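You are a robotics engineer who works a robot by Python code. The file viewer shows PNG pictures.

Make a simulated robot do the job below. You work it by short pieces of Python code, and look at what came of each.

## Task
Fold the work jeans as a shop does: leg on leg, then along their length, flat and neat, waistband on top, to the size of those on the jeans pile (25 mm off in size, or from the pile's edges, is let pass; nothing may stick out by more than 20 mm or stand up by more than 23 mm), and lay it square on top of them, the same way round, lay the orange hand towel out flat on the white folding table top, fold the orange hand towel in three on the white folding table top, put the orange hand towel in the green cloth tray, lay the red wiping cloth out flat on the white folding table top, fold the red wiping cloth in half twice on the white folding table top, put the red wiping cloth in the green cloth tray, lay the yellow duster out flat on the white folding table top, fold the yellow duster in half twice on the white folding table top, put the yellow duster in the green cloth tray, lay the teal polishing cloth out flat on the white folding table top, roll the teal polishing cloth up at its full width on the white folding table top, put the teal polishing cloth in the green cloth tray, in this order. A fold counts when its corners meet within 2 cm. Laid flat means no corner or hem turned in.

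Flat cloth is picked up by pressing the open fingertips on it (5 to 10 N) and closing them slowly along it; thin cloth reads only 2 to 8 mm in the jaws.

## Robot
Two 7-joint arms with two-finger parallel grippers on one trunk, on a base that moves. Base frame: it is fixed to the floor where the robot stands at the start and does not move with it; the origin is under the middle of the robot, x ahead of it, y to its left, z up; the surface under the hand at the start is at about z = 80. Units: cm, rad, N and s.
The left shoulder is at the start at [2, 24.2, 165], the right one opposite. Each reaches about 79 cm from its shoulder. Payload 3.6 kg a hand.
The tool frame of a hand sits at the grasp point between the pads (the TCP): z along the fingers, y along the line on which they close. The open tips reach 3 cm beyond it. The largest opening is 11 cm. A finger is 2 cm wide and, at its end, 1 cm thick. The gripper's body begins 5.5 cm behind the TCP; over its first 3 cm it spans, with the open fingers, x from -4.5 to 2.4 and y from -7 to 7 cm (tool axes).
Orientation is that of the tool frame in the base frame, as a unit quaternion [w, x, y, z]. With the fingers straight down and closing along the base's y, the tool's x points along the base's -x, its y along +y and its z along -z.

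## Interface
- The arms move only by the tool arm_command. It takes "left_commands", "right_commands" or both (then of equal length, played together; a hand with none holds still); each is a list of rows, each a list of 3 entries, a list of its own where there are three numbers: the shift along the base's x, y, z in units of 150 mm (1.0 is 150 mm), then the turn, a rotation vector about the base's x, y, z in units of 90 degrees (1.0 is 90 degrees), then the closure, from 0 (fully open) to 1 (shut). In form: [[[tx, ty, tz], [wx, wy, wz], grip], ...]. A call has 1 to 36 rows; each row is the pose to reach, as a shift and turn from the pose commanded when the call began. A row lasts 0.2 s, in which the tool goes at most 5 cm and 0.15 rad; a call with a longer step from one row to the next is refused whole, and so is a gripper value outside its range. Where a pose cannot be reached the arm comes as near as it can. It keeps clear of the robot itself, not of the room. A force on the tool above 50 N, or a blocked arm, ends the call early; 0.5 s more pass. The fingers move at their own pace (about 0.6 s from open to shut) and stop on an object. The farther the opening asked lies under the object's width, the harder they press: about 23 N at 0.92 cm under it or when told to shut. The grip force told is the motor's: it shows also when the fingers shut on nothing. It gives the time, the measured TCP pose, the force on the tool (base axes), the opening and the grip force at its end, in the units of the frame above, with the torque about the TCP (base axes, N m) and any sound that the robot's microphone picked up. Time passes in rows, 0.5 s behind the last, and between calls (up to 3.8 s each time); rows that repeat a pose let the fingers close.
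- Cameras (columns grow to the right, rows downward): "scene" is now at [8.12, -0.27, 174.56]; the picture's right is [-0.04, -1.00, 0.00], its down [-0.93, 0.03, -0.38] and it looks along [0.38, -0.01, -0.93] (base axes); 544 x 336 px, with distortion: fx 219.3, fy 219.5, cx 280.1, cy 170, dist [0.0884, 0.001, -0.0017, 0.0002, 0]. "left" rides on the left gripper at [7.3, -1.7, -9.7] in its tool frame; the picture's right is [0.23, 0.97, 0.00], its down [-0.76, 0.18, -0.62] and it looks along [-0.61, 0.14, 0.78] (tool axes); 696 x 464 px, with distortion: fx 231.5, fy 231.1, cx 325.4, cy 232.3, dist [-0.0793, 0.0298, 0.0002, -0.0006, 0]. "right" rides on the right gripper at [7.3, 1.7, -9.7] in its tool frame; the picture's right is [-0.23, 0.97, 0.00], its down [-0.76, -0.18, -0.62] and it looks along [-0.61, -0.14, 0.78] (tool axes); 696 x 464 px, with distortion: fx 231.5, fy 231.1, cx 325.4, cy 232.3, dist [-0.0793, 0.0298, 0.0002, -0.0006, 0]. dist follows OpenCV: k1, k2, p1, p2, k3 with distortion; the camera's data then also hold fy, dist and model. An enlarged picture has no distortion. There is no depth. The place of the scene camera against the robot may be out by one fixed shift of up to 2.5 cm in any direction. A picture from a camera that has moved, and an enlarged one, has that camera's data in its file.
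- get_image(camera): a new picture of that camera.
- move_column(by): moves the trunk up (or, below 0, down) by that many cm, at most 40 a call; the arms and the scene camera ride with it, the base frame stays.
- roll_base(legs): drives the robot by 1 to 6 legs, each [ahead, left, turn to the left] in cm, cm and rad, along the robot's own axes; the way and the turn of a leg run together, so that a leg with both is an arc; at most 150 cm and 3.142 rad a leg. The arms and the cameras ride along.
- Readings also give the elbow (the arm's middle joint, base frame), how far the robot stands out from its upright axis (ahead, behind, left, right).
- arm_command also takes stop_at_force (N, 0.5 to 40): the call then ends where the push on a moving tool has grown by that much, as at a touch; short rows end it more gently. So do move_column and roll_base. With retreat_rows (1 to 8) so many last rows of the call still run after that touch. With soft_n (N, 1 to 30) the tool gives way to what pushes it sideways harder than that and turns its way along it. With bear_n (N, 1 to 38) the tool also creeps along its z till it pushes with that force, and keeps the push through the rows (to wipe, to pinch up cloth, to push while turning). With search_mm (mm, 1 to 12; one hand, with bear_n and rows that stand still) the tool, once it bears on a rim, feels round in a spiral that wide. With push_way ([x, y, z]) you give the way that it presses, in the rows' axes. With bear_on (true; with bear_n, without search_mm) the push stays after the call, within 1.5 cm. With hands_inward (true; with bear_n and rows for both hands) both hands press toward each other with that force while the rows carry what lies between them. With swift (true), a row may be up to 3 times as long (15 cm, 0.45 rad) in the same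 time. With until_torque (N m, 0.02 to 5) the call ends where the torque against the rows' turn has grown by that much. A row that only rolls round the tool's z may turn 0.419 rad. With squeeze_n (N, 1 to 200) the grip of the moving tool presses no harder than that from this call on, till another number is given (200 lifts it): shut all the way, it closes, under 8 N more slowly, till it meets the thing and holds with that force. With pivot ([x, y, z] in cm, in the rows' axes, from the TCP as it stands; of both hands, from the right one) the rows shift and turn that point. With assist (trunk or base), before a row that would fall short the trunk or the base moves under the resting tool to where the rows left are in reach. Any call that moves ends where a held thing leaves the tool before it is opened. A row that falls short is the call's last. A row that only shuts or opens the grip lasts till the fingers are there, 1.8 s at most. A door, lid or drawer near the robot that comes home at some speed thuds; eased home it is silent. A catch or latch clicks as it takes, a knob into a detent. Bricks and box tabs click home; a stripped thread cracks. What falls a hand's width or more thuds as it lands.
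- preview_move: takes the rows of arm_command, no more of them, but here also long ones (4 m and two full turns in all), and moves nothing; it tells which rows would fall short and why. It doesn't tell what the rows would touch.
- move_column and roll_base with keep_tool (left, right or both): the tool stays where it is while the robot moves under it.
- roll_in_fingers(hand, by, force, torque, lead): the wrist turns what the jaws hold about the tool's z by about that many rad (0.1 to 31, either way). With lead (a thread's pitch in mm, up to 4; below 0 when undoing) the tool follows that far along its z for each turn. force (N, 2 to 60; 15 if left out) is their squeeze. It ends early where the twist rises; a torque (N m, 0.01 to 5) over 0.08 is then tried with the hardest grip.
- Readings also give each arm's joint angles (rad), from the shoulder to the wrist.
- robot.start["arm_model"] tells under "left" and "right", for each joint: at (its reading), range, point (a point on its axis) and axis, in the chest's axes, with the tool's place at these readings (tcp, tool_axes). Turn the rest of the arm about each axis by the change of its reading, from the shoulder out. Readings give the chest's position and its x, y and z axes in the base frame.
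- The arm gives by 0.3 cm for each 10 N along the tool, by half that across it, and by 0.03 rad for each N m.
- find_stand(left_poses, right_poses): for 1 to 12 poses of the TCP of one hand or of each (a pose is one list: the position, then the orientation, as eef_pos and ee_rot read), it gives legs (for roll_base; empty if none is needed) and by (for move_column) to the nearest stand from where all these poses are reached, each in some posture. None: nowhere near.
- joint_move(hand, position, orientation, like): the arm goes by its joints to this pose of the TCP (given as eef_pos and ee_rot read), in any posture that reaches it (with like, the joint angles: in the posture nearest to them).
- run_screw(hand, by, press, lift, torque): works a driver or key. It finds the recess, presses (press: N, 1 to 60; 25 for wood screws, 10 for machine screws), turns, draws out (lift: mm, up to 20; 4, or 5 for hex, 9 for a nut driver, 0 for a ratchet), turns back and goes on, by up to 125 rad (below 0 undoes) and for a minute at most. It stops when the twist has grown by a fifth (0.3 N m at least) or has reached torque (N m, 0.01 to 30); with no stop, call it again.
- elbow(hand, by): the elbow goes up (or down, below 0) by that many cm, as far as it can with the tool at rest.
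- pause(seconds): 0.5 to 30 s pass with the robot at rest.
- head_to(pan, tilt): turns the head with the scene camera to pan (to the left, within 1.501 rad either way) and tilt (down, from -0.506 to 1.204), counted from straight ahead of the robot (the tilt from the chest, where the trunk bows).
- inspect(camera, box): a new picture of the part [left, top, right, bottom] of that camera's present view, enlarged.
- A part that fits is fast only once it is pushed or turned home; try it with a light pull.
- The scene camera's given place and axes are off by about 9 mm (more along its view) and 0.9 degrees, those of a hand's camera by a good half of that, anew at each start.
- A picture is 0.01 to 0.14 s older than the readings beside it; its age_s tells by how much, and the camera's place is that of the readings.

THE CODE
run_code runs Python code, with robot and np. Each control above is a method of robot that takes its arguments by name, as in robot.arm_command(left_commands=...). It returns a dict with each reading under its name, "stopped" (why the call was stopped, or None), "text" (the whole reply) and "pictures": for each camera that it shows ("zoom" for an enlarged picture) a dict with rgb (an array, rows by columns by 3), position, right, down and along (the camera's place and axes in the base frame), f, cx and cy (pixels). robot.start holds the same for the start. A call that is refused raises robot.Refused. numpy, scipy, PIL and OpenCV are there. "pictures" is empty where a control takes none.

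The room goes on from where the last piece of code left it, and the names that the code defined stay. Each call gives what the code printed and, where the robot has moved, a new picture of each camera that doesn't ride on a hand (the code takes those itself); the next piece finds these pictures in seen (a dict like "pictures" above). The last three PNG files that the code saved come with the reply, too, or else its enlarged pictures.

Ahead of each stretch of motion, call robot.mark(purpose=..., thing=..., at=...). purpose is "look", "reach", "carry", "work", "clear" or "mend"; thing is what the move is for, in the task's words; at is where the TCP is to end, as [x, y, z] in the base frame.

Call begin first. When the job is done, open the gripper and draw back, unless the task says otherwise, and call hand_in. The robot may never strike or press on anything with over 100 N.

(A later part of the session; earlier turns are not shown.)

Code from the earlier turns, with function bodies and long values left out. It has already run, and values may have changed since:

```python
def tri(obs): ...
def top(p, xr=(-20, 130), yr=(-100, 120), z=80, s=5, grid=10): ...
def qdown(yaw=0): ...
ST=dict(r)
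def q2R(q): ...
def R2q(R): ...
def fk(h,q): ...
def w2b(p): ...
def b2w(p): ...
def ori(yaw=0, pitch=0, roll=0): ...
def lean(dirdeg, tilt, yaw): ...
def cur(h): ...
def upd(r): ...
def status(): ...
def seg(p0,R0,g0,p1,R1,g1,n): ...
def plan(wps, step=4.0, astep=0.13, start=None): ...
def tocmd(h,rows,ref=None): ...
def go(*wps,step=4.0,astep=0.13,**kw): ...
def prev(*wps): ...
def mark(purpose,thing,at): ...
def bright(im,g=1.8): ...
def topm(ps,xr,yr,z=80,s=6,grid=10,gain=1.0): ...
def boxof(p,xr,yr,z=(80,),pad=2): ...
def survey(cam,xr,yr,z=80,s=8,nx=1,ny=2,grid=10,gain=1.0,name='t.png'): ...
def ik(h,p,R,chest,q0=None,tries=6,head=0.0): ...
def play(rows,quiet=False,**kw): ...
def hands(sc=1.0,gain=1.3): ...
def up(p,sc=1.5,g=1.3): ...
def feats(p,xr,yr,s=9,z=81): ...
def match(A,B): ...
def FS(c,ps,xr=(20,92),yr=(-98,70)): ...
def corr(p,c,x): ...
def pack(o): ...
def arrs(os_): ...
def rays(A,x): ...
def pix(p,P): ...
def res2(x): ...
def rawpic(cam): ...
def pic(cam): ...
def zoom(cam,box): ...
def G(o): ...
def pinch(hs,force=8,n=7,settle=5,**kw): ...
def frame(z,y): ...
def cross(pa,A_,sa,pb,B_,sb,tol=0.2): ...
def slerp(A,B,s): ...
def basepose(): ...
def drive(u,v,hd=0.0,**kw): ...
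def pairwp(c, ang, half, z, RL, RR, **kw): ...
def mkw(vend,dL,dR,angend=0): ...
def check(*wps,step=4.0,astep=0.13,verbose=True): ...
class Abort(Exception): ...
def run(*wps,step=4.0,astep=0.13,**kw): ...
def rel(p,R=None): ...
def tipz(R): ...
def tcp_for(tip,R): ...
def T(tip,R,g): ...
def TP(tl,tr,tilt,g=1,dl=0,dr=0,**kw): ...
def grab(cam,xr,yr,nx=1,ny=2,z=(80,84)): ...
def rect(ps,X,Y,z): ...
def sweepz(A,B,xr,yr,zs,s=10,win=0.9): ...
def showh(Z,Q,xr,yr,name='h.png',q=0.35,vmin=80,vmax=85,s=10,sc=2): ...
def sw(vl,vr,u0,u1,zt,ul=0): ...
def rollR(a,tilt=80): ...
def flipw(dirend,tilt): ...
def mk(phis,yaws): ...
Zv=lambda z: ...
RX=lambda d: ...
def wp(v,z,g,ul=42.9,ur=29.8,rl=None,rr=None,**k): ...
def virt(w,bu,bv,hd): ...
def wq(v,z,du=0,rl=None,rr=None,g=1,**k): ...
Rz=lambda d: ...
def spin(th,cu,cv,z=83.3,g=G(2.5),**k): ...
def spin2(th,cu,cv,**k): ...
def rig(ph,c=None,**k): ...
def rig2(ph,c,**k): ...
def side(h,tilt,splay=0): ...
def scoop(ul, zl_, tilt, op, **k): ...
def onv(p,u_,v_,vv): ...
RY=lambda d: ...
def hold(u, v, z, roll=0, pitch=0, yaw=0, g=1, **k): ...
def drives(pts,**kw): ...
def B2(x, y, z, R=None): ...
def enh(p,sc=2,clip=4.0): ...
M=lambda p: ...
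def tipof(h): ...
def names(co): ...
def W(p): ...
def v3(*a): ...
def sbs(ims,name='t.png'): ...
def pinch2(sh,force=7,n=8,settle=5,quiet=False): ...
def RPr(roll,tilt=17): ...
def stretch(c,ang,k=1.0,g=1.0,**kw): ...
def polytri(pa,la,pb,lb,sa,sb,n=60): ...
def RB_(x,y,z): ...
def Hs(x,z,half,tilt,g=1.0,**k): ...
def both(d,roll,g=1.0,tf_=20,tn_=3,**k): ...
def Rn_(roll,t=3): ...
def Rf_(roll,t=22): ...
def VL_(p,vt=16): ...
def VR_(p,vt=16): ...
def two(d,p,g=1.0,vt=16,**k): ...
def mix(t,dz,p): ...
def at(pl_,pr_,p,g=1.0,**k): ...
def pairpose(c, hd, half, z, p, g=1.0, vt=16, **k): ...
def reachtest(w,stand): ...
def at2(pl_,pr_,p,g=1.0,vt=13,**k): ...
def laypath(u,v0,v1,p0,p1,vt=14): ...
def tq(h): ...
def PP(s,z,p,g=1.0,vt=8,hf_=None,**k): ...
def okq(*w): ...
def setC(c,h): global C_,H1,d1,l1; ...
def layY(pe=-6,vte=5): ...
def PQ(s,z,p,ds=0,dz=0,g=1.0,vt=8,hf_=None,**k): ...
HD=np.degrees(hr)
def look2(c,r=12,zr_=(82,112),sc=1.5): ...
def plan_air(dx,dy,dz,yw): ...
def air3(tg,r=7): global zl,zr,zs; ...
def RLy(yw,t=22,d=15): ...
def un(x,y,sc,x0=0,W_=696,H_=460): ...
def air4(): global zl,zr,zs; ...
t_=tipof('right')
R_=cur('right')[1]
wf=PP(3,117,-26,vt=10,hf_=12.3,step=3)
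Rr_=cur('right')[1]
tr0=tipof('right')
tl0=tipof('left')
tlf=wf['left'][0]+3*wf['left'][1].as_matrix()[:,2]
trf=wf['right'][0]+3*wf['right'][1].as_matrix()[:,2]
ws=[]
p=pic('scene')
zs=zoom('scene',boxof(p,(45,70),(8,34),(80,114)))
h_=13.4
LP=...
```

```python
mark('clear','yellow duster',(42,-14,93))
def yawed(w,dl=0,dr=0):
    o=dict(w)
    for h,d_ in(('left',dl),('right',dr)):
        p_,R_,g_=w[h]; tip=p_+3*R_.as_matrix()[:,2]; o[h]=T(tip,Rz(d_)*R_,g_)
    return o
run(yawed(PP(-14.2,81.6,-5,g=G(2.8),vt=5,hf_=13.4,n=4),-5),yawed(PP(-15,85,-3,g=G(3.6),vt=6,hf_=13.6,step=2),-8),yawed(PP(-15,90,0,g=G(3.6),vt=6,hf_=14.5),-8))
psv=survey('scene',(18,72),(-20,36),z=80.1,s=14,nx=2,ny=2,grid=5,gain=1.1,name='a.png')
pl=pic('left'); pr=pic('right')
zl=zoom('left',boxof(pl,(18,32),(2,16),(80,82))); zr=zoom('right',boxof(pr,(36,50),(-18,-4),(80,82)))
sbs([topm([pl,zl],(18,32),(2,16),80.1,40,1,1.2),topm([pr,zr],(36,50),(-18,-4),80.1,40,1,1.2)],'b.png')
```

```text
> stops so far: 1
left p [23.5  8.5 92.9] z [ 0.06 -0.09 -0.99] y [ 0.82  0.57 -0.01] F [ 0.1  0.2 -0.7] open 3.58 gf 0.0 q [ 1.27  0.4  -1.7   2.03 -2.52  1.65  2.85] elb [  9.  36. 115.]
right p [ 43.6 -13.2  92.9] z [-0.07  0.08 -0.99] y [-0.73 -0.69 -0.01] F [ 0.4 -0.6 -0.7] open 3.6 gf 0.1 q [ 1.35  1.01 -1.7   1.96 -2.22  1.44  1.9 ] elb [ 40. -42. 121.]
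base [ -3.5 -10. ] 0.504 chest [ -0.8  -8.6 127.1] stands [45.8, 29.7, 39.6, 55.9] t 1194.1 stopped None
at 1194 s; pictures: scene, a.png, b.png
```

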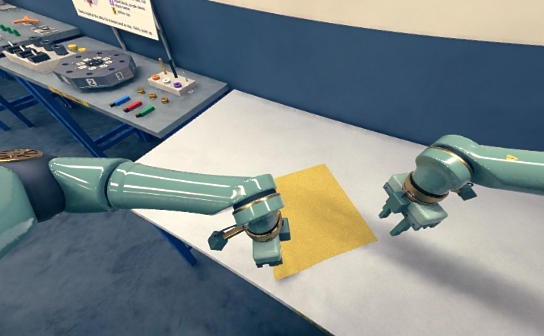

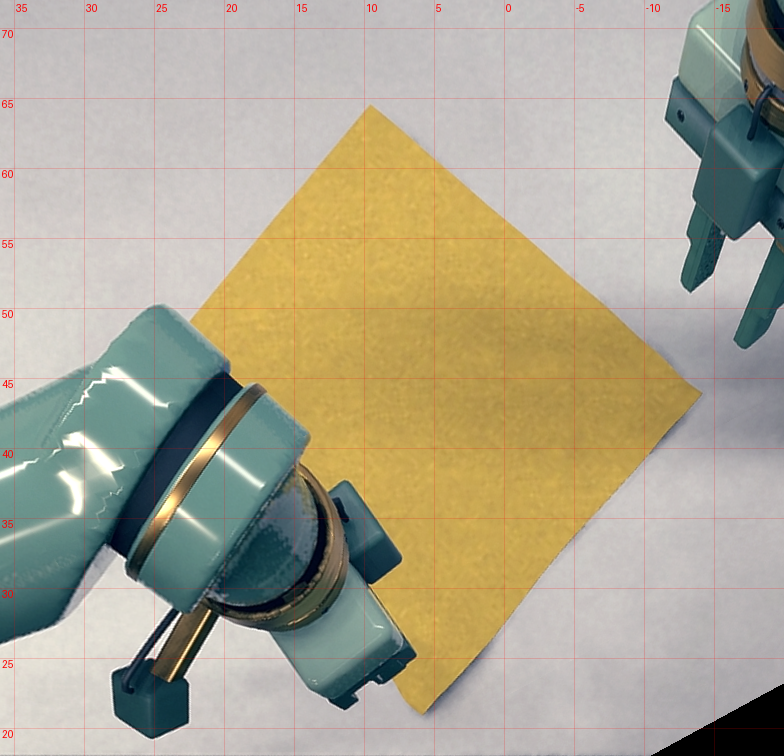

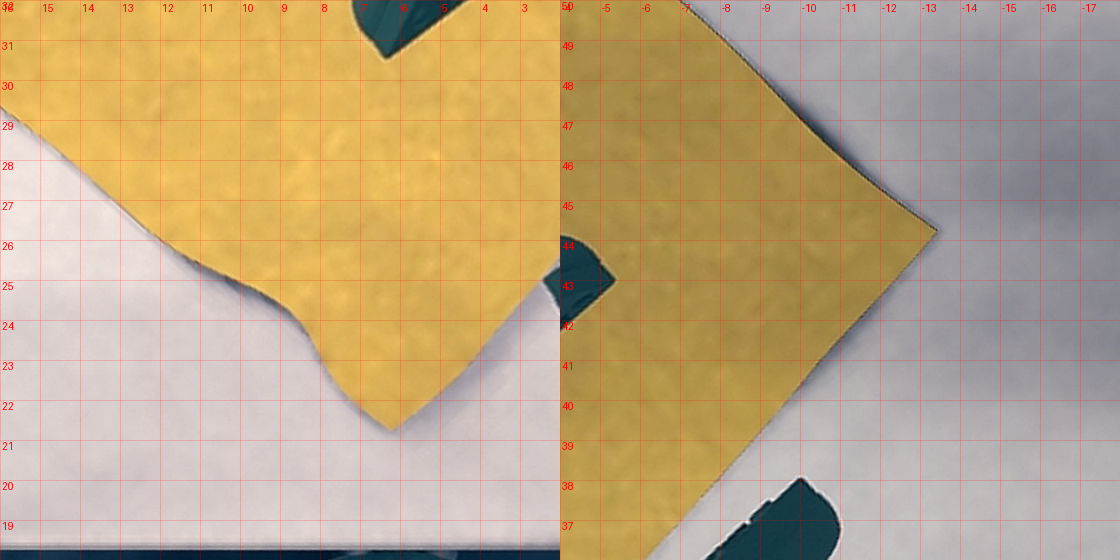

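```python
sbs([enh(zl,1.2,2.5),enh(zr,1.2,2.5)],'a.png')
zl2=zoom('left',boxof(pl,(35,46),(24,35),(80,81))); zr2=zoom('right',boxof(pr,(59,70),(4,15),(80,81)))
sbs([topm([pl,zl2],(35,46),(24,35),80.1,40,1,1.2),topm([pr,zr2],(59,70),(4,15),80.1,40,1,1.2)],'b.png')
for yw in (50,44,40):
    R_=Rz(yw)*lean(-90,0,270)
    print(yw,check(dict(left=T(v3(24,7,86),R_,G(4.5))),dict(left=T(v3(23.9,6.9,80.2),R_,G(4.5)))))
```

```text
50 True
44 True
40 True
at 1194 s; pictures: scene, a.png, b.png
```

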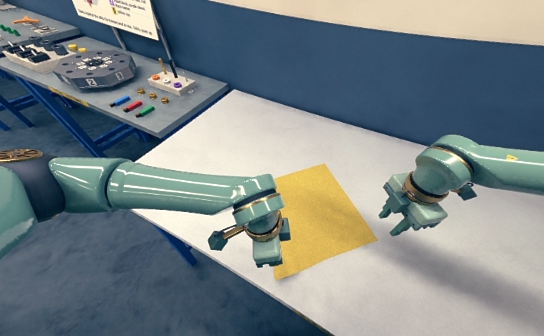

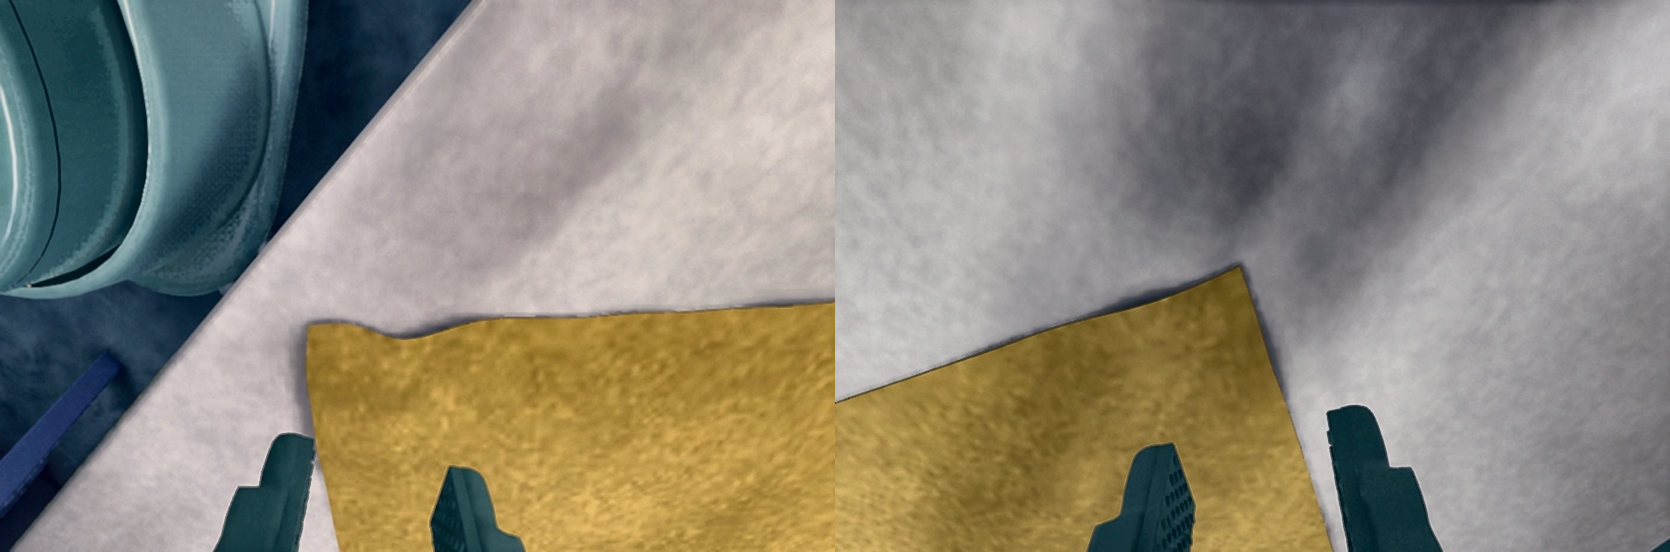

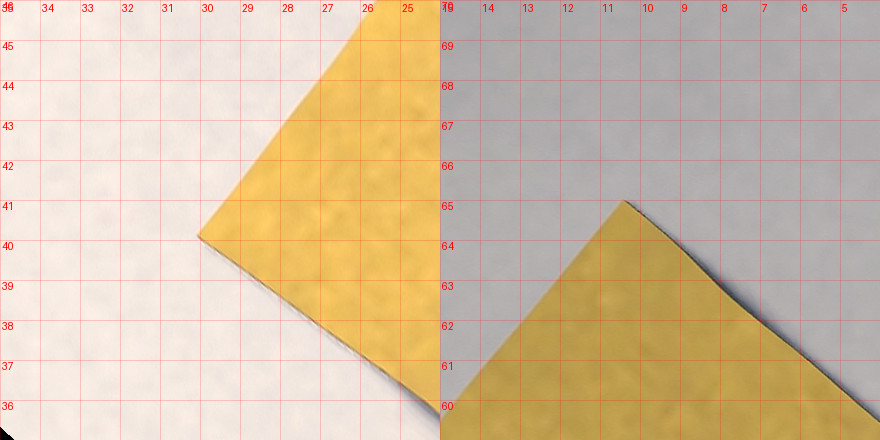

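```python
NL=v3(21.15,6.35,0); NR=v3(44.3,-13.55,0); FL=v3(40.1,30.05,0); FR=v3(65.0,10.35,0)
H1=50.0; D1=Rz(H1).apply([1,0,0]); L1=Rz(H1).apply([0,1,0]); OP=4.8
def RLf(p,vt=0,H=None): return Rz(H1 if H is None else H)*RY(p)*lean(-90,vt,270)
def RRf(p,vt=0,H=None): return Rz(H1 if H is None else H)*RY(p)*lean(90,vt,90)
def W2(tl,tr_,p,g=1.0,vt=0,**k): return dict(left=T(tl,RLf(p,vt),g),right=T(tr_,RRf(p,vt),g),**k)
cl=NL+(OP/2-0.35)*D1-1.8*L1; cr=NR+(OP/2-0.35)*D1+1.8*L1
mark('reach','yellow duster',cr+[0,0,83.1])
Z=lambda z: v3(0,0,z)
run(W2(cl+Z(84),cr+Z(84),-0.4,G(OP),step=3),W2(cl+Z(81.4),cr+Z(81.4),-0.4,G(OP),step=1.5)); print(tipof('left'),tipof('right'),cl,cr)
def lookp(tl,tr_,r=7,z=80.15,s=40):
    global pl,pr,zl,zr
    pl=pic('left'); pr=pic('right')
    bl=((tl[0]-r,tl[0]+r),(tl[1]-r,tl[1]+r)); br=((tr_[0]-r,tr_[0]+r),(tr_[1]-r,tr_[1]+r))
    sm=lambda b:((b[0][0]+2,b[0][1]-2),(b[1][0]+2,b[1][1]-2))
    zl=zoom('left',boxof(pl,*sm(bl),(80,83))); zr=zoom('right',boxof(pr,*sm(br),(80,83)))
    sbs([topm([pl,zl],*bl,z,s,1,1.2),topm([pr,zr],*br,z,s,1,1.2)],'b.png'); sbs([enh(zl,1.2,2.5),enh(zr,1.2,2.5)],'a.png')
lookp(cl,cr)
```

```text
> stops so far: 1
left p [23.9  6.6 84.5] z [ 0.    0.01 -1.  ] y [0.64 0.77 0.01] F [-0.9 -0.1 -0.9] open 4.77 gf 0.1 q [ 1.06  0.26 -1.7   1.78 -2.74  1.74  3.01] elb [  9.  31. 109.]
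right p [ 44.4 -10.7  84.4] z [ 0. -0. -1.] y [-0.64 -0.77  0.  ] F [-0.2 -0.3  0.2] open 4.84 gf 0.0 q [ 1.23  0.82 -1.77  1.74 -2.36  1.35  1.88] elb [ 41. -37. 116.]
base [ -3.5 -10. ] 0.504 chest [ -0.7  -8.4 127. ] stands [47.4, 29.7, 34.9, 52.0] t 1195.6 stopped None
[23.86027064  6.65731013 81.51012007] [ 44.36796204 -10.65930786  81.44      ] [23.8465946   6.76337341  0.        ] [ 44.2388346  -10.82259119   0.        ]
at 1196 s; pictures: scene, b.png, a.png
```

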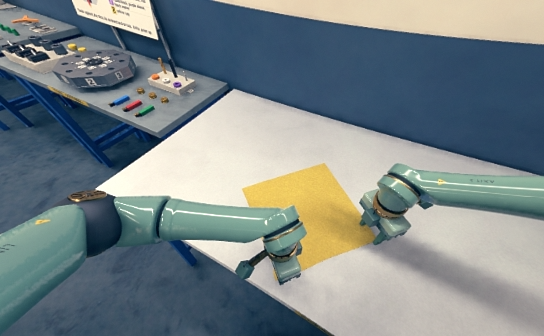

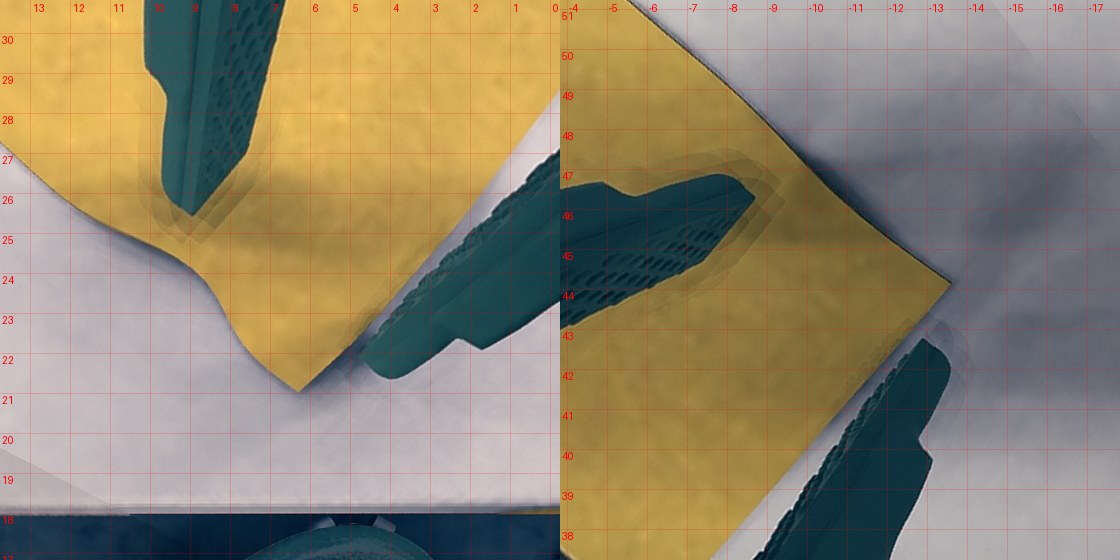

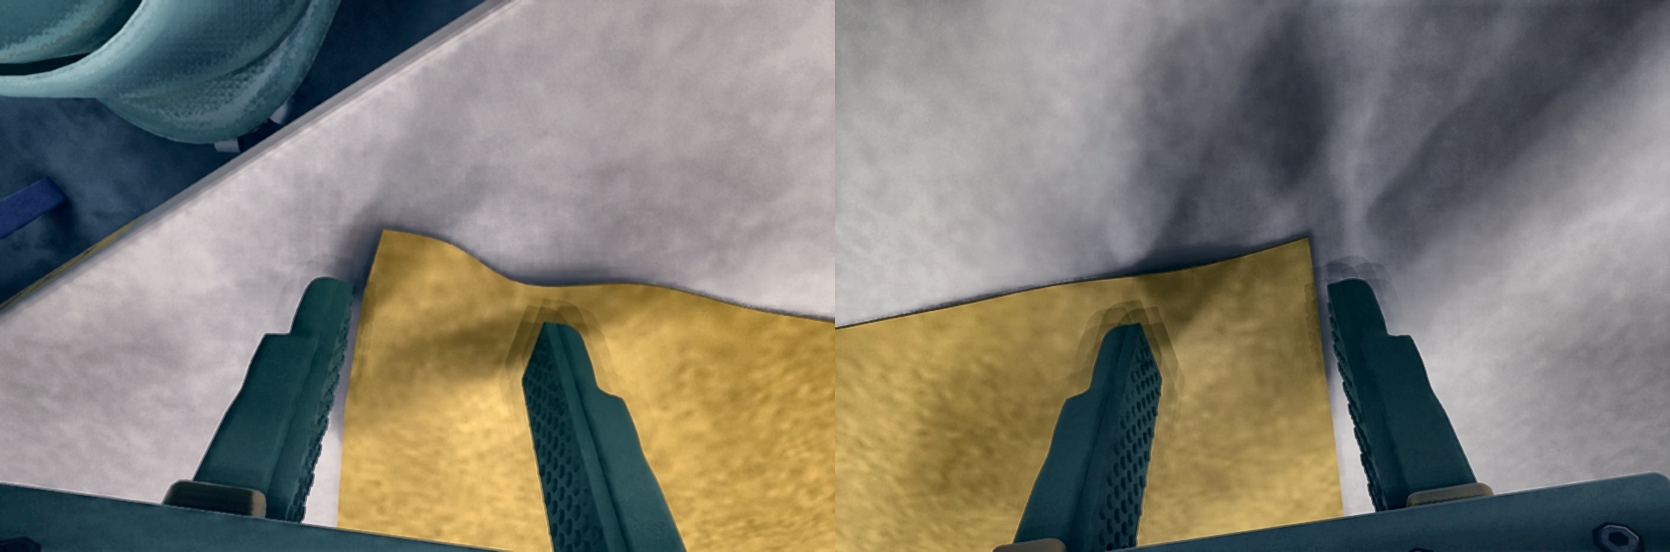

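```python
HL=44.0; DL=Rz(HL).apply([1,0,0])
cl2=cl+0.25*L1
def Wp(gap,p,dz=0,**k):
    # inner fingertip fixed; p>0 lifts the outer finger
    o={}
    for h,c,Dd,Rf in(('left',cl2,DL,RLf(p,0,HL)),('right',cr,D1,RRf(p))):
        inner=c+Dd*(OP/2+0.3)+Z(zp[h]); ax=Rf.as_matrix()[:,1]*(1 if h=='left' else -1)
        o[h]=T(inner-ax*(gap/2+0.3)+Z(dz),Rf,G(gap) if gap>0 else 1.0)
    o.update(k); return o
zp={'left':80.5,'right':80.5}
go(Wp(OP,-0.3,n=2)); 
go(Wp(OP,-0.3,n=5),Wp(OP-1.6,0.3,n=10),bear_n=7); print(tipof('left'),tipof('right'),tq('left'),tq('right'))
lookp(cl,cr)
```

```text
> stops so far: 1
left p [23.6  6.9 83.3] z [ 0.  0. -1.] y [0.72 0.7  0.  ] F [ 0.7  0.6 -0.6] open 4.77 gf 0.1 q [ 1.06  0.27 -1.73  1.77 -2.72  1.68  2.92] elb [  9.  31. 109.]
right p [ 44.1 -11.   83.4] z [ 0.01  0.01 -1.  ] y [-0.64 -0.76 -0.01] F [ 0.2 -0.3  0.8] open 4.84 gf 0.1 q [ 1.21  0.81 -1.77  1.74 -2.38  1.32  1.89] elb [ 41. -37. 116.]
base [ -3.5 -10. ] 0.504 chest [ -0.7  -8.4 127. ] stands [47.1, 29.7, 35.4, 51.9] t 1196.5 stopped None
  > stops so far: 1
left p [24.2  7.5 83.2] z [ 0.   -0.01 -1.  ] y [ 0.72  0.69 -0.  ] F [-1.1 -0.6  7.1] open 3.18 gf 0.4 q [ 1.05  0.28 -1.71  1.74 -2.7   1.66  2.89] elb [  8.  31. 109.]
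right p [ 44.6 -10.2  83.1] z [ 0. -0. -1.] y [-0.64 -0.77 -0.  ] F [0.  0.  5.5] open 3.22 gf 0.1 q [ 1.2   0.78 -1.76  1.68 -2.36  1.33  1.86] elb [ 41. -36. 116.]
base [ -3.5 -10. ] 0.504 chest [ -0.7  -8.6 126.8] stands [48.1, 29.7, 35.7, 51.1] t 1200.4 stopped None
[24.25406985  7.46749908 80.18011993] [ 44.64062045 -10.18647522  80.120006  ] [-0.06318641  0.00273448  0.03      ] [ 0.07336266 -0.06014915 -0.01      ]
at 1201 s; pictures: scene, b.png, a.png
```

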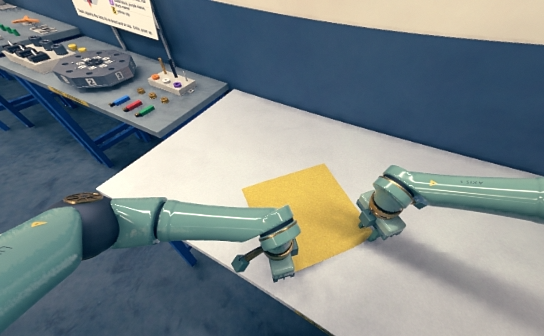

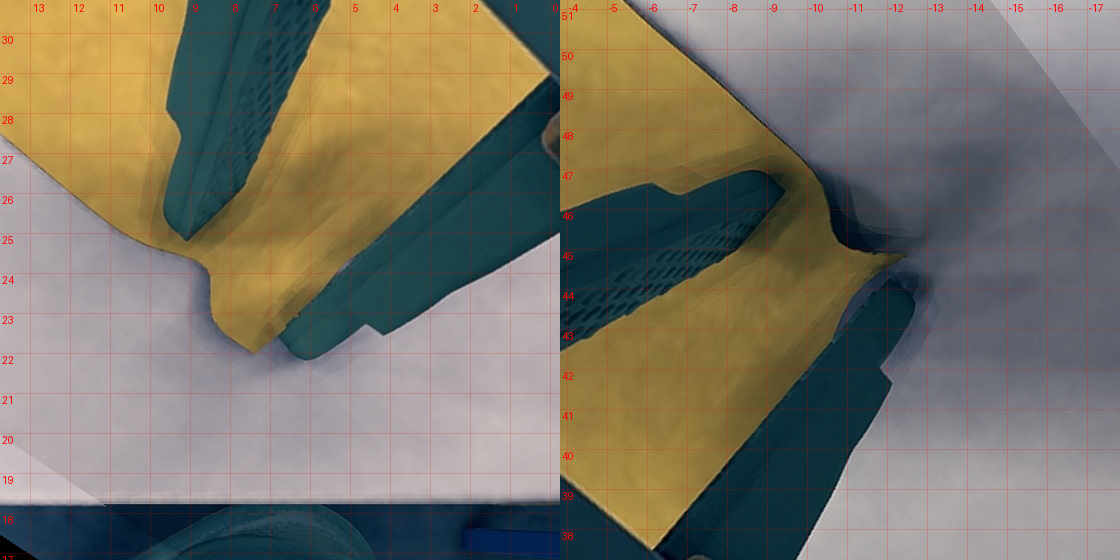

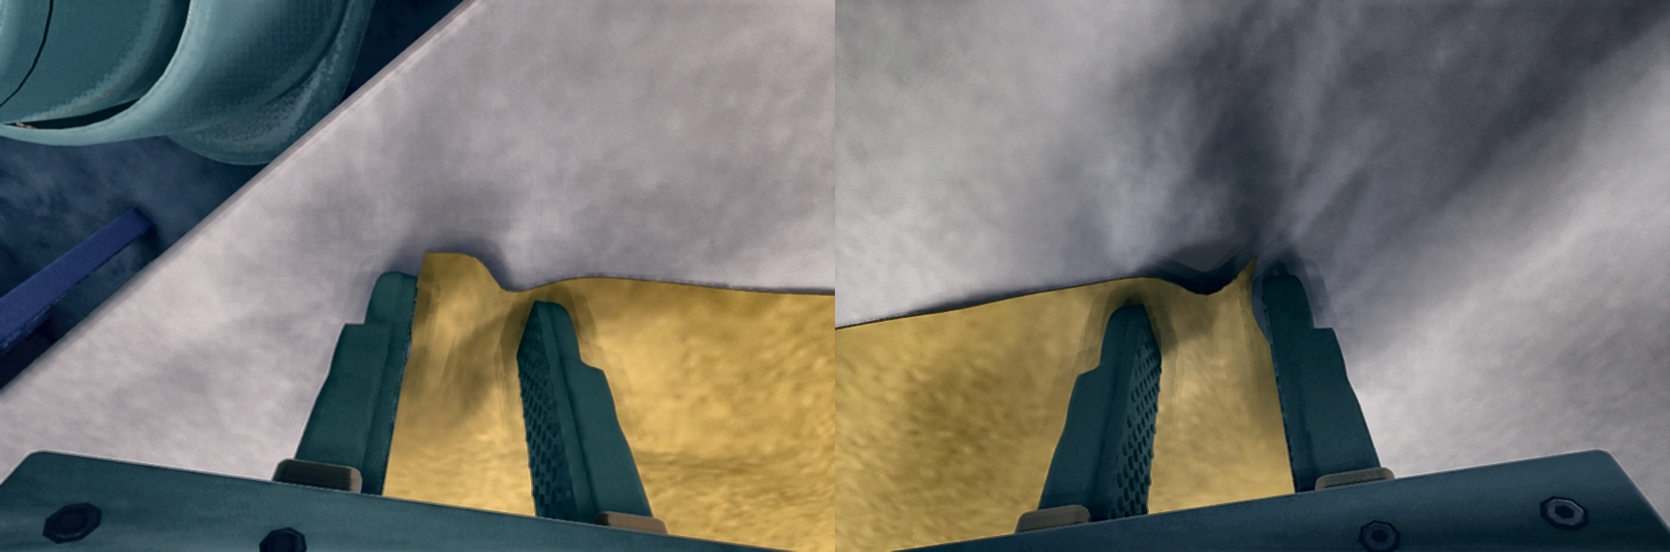

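```python
zp={'left':tipof('left')[2],'right':tipof('right')[2]}
go(Wp(0.3,0.0,n=10),Wp(0,0.0,n=3),bear_n=7); print(tipof('left'),tipof('right'))
lookp(cl,cr)
```

```text
> stops so far: 1
left p [25.4  8.6 83. ] z [-0.  0. -1.] y [ 0.72  0.7  -0.  ] F [-0.1  1.   6.3] open 0.2 gf 23.2 q [ 1.06  0.28 -1.7   1.7  -2.68  1.66  2.85] elb [  8.  31. 109.]
right p [45.9 -8.8 83.2] z [ 0. -0. -1.] y [-0.64 -0.76 -0.  ] F [-0.8 -1.   8.2] open 0.32 gf 3.6 q [ 1.21  0.74 -1.74  1.61 -2.33  1.33  1.82] elb [ 41. -34. 115.]
base [ -3.5 -10. ] 0.504 chest [ -0.8  -8.6 126.8] stands [49.7, 29.7, 35.8, 50.1] t 1218.0 stopped None
[25.4343482   8.64180606 79.980006  ] [45.90131317 -8.84833853 80.170006  ]
at 1218 s; pictures: scene, b.png, a.png
```

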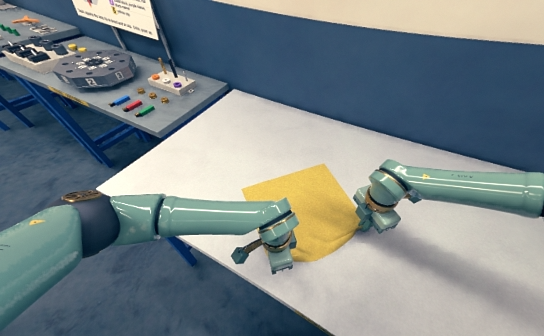

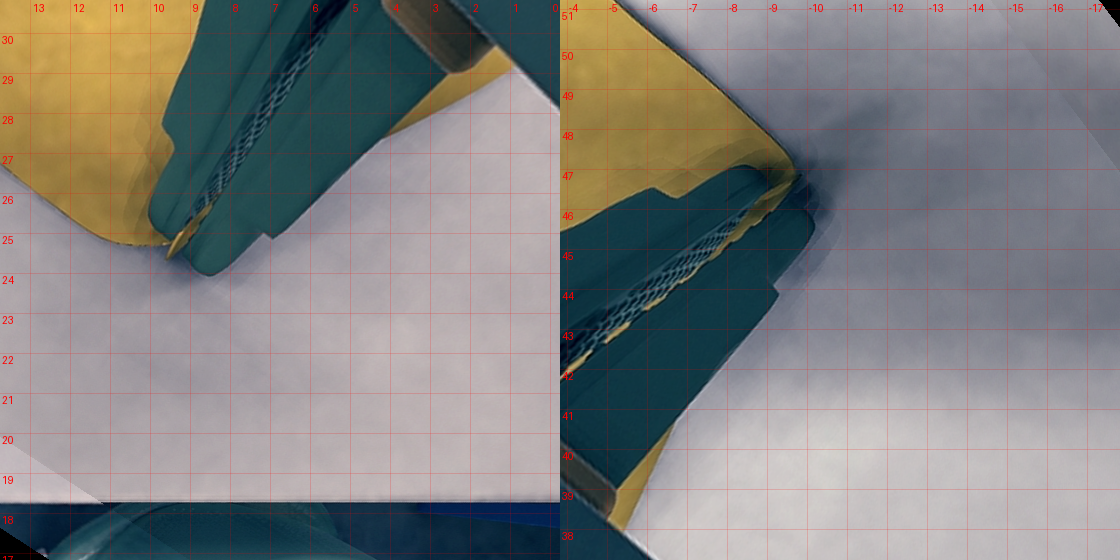

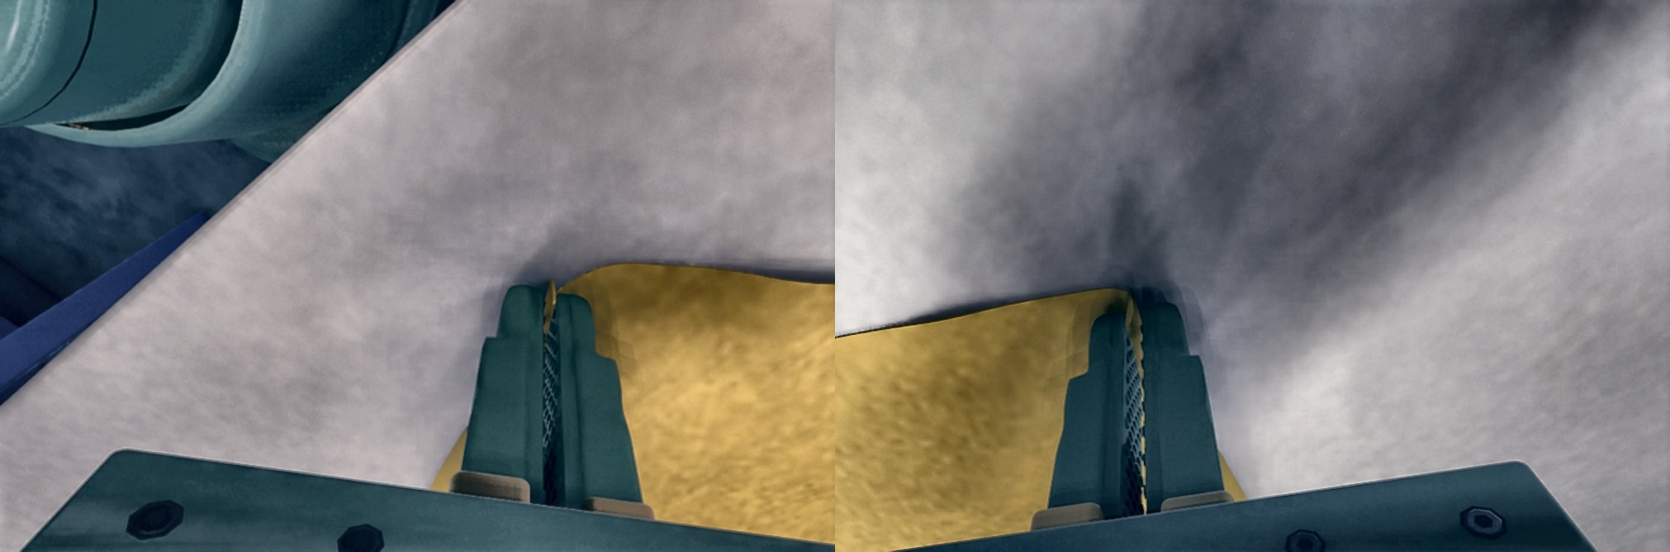

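```python
mark('work','yellow duster',(60,7.3,84))
tl0,tr0=tipof('left'),tipof('right'); tl0[2]=tr0[2]=0
el=FL-5.6*D1-1.9*L1; er=FR-5.6*D1+1.9*L1; print(el,er,np.linalg.norm(el-er),np.linalg.norm(tl0-tr0))
mid=(el+er)/2; ul=(el-er)/np.linalg.norm(el-er); el=mid+ul*13.55; er=mid-ul*13.55
def FW(f,h,p,g=1.0,ds=0,**k):
    HLf=HL+(H1-HL)*min(1,f*2); shr=0.25*np.sin(np.pi*min(f,1))
    return dict(left=T(tl0+(el-tl0)*f-shr*L1+ds*D1+Z(80+h),RLf(p,0,HLf),g),right=T(tr0+(er-tr0)*f+shr*L1+ds*D1+Z(80+h),RRf(p),g),**k)
FP=[FW(0.01,2,0,step=1.2),FW(0.08,5.5,-2,step=1.8),FW(0.26,9,-6,step=2),FW(0.52,10,-11,step=2),FW(0.76,8.4,-17,step=2),FW(0.92,5,-21,step=1.8),FW(1,2.0,-23,step=1.3)]
print(check(*FP,FW(1,1.6,-30,g=G(2.5),ds=4)))
run(*FP[:4]); p=pic('scene'); zs=zoom('scene',boxof(p,(28,66),(-8,32),(80,92))); sbs([enh(zs,1.7,2)],'c.png'); a,b=hands()
```

```text
[37.95587383 24.53885466  0.        ] [59.94490494  7.28144758  0.        ] 27.95238073334534 26.92214354075752
True
  > stops so far: 1
left p [31.9 16.3 92.8] z [ 0.12  0.15 -0.98] y [0.64 0.75 0.19] F [-0.7  0.4 -0.4] open 0.2 gf 22.7 q [ 1.3   0.35 -1.64  1.74 -2.68  1.81  2.81] elb [ 10.  34. 116.]
right p [52.4 -0.8 92.6] z [ 0.12  0.14 -0.98] y [-0.63 -0.75 -0.18] F [-0.1  0.  -0.6] open 0.2 gf 23.2 q [ 1.36  0.64 -1.62  1.51 -2.3   1.39  1.75] elb [ 43. -31. 118.]
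base [ -3.5 -10. ] 0.504 chest [ -0.8  -8.6 126.8] stands [58.4, 29.7, 37.9, 47.3] t 1220.7 stopped None
at 1221 s; pictures: scene, c.png, hands.png
```

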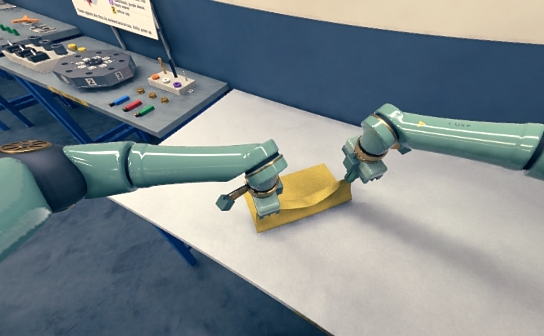

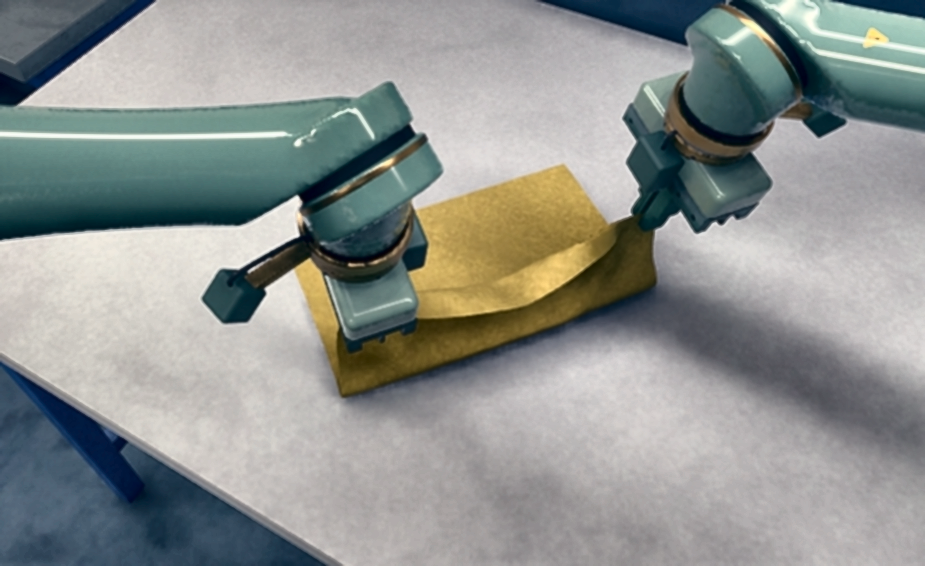

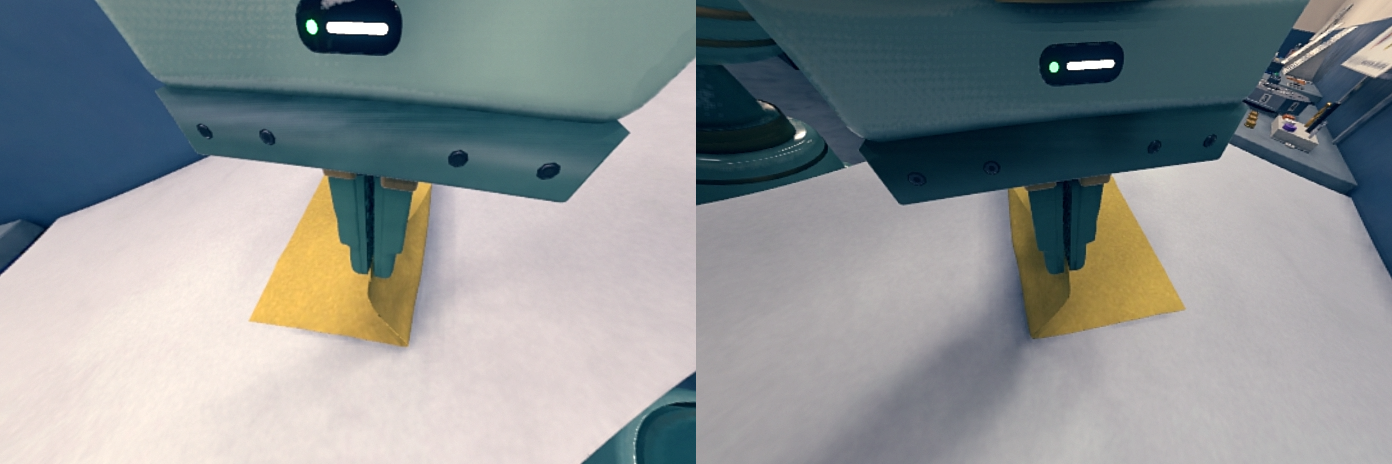

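```python
run(*FP[4:]); print(tipof('left'),tipof('right'))
def lookf(cl_,cr_,r=12,s=24,z=80.2):
    global pl,pr,zl,zr,zs
    pl=pic('left'); pr=pic('right')
    bl=((cl_[0]-r,cl_[0]+r),(cl_[1]-r,cl_[1]+r)); br=((cr_[0]-r,cr_[0]+r),(cr_[1]-r,cr_[1]+r))
    sm=lambda b:((b[0][0]+3,b[0][1]-3),(b[1][0]+3,b[1][1]-3))
    zl=zoom('left',boxof(pl,*sm(bl),(80,83))); zr=zoom('right',boxof(pr,*sm(br),(80,83)))
    sbs([topm([pl,zl],*bl,z,s,2,1.2),topm([pr,zr],*br,z,s,2,1.2)],'b.png'); sbs([enh(zl,1.3,2.5),enh(zr,1.3,2.5)],'a.png')
lookf(FL-8*D1,FR-8*D1)
p=pic('scene'); zs=zoom('scene',boxof(p,(28,66),(-4,32),(80,84))); sbs([enh(zs,1.7,2)],'c.png')
```

```text
> stops so far: 1
left p [37.6 23.2 84.7] z [ 0.26  0.3  -0.92] y [0.59 0.71 0.39] F [ 0.4  0.3 -0.6] open 0.2 gf 23.0 q [ 1.18  0.29 -1.69  1.37 -2.84  1.5   2.81] elb [ 10.  32. 112.]
right p [58.9  6.7 84.8] z [ 0.25  0.3  -0.92] y [-0.59 -0.71 -0.39] F [-0.5  0.5 -1.6] open 0.23 gf 23.8 q [ 1.18  0.33 -1.5   0.9  -2.27  0.98  1.62] elb [ 40. -22. 113.]
base [ -3.5 -10. ] 0.504 chest [ -0.8  -8.6 126.8] stands [66.3, 29.7, 37.0, 38.2] t 1223.1 stopped None
[38.38422942 24.06867892 81.98269389] [59.66808552  7.62496852 82.04879669]
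at 1223 s; pictures: scene, b.png, a.png, c.png
```

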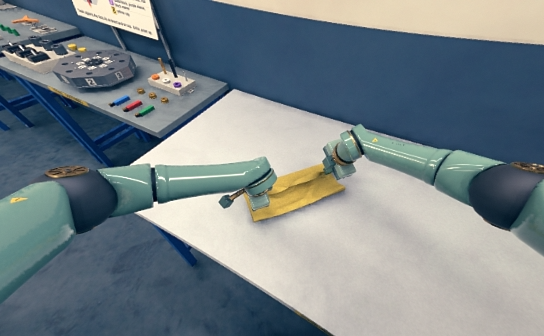

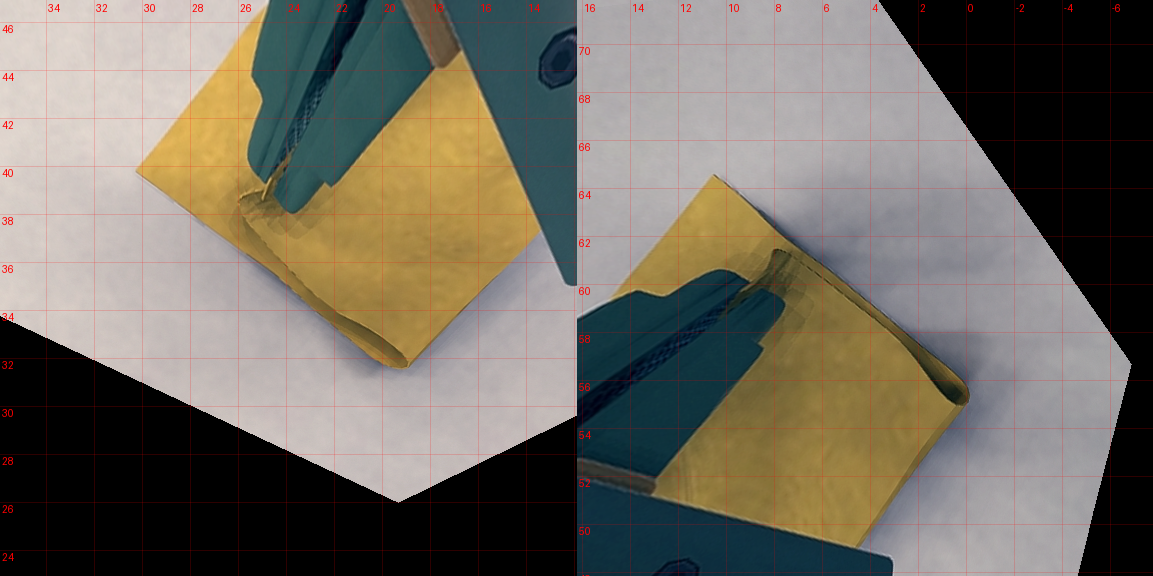

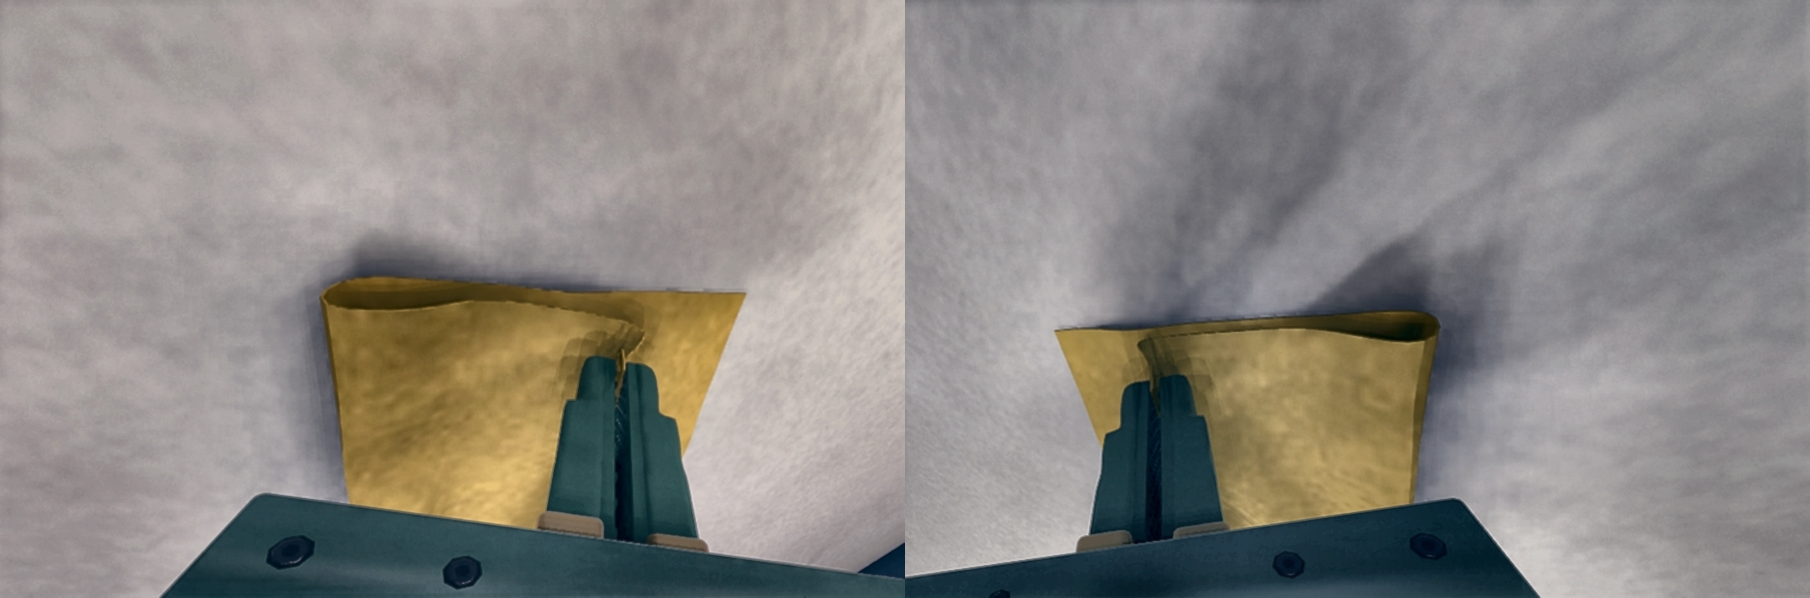

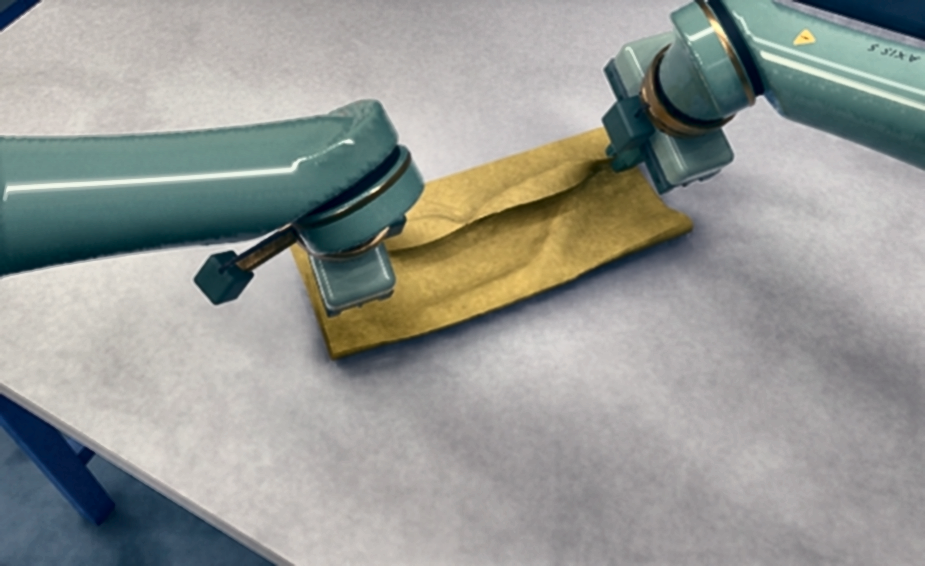

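```python
def FS(s,h,p,**k): return FW((s-4.45)/21.55,h,p,**k)
run(FS(22.5,6.3,-18,step=2),FS(16,10.5,-10,step=2),FS(19.8,6.8,-14,step=1.6),FS(23.7,2.0,-17,step=1.4)); print(tipof('left'),tipof('right'))
lookf(FL-8*D1,FR-8*D1)
p=pic('scene'); zs=zoom('scene',boxof(p,(28,66),(-4,32),(80,84))); sbs([enh(zs,1.7,2)],'c.png')
```

```text
> stops so far: 1
left p [36.4 22.  84.9] z [ 0.19  0.22 -0.96] y [0.61 0.73 0.29] F [ 0.8 -0.2  0.9] open 0.18 gf 23.1 q [ 1.17  0.3  -1.64  1.39 -2.76  1.53  2.74] elb [ 10.  32. 112.]
right p [57.6  5.2 84.9] z [ 0.18  0.22 -0.96] y [-0.62 -0.73 -0.29] F [-0.5 -0.1 -0.4] open 0.23 gf 23.1 q [ 1.21  0.34 -1.55  0.94 -2.24  1.09  1.6 ] elb [ 41. -22. 114.]
base [ -3.5 -10. ] 0.504 chest [ -0.9  -8.5 127. ] stands [65.1, 29.7, 37.2, 38.5] t 1226.9 stopped None
[36.90939401 22.65251271 81.99950939] [58.12663381  5.91152406 82.05770302]
at 1227 s; pictures: scene, b.png, a.png, c.png
```

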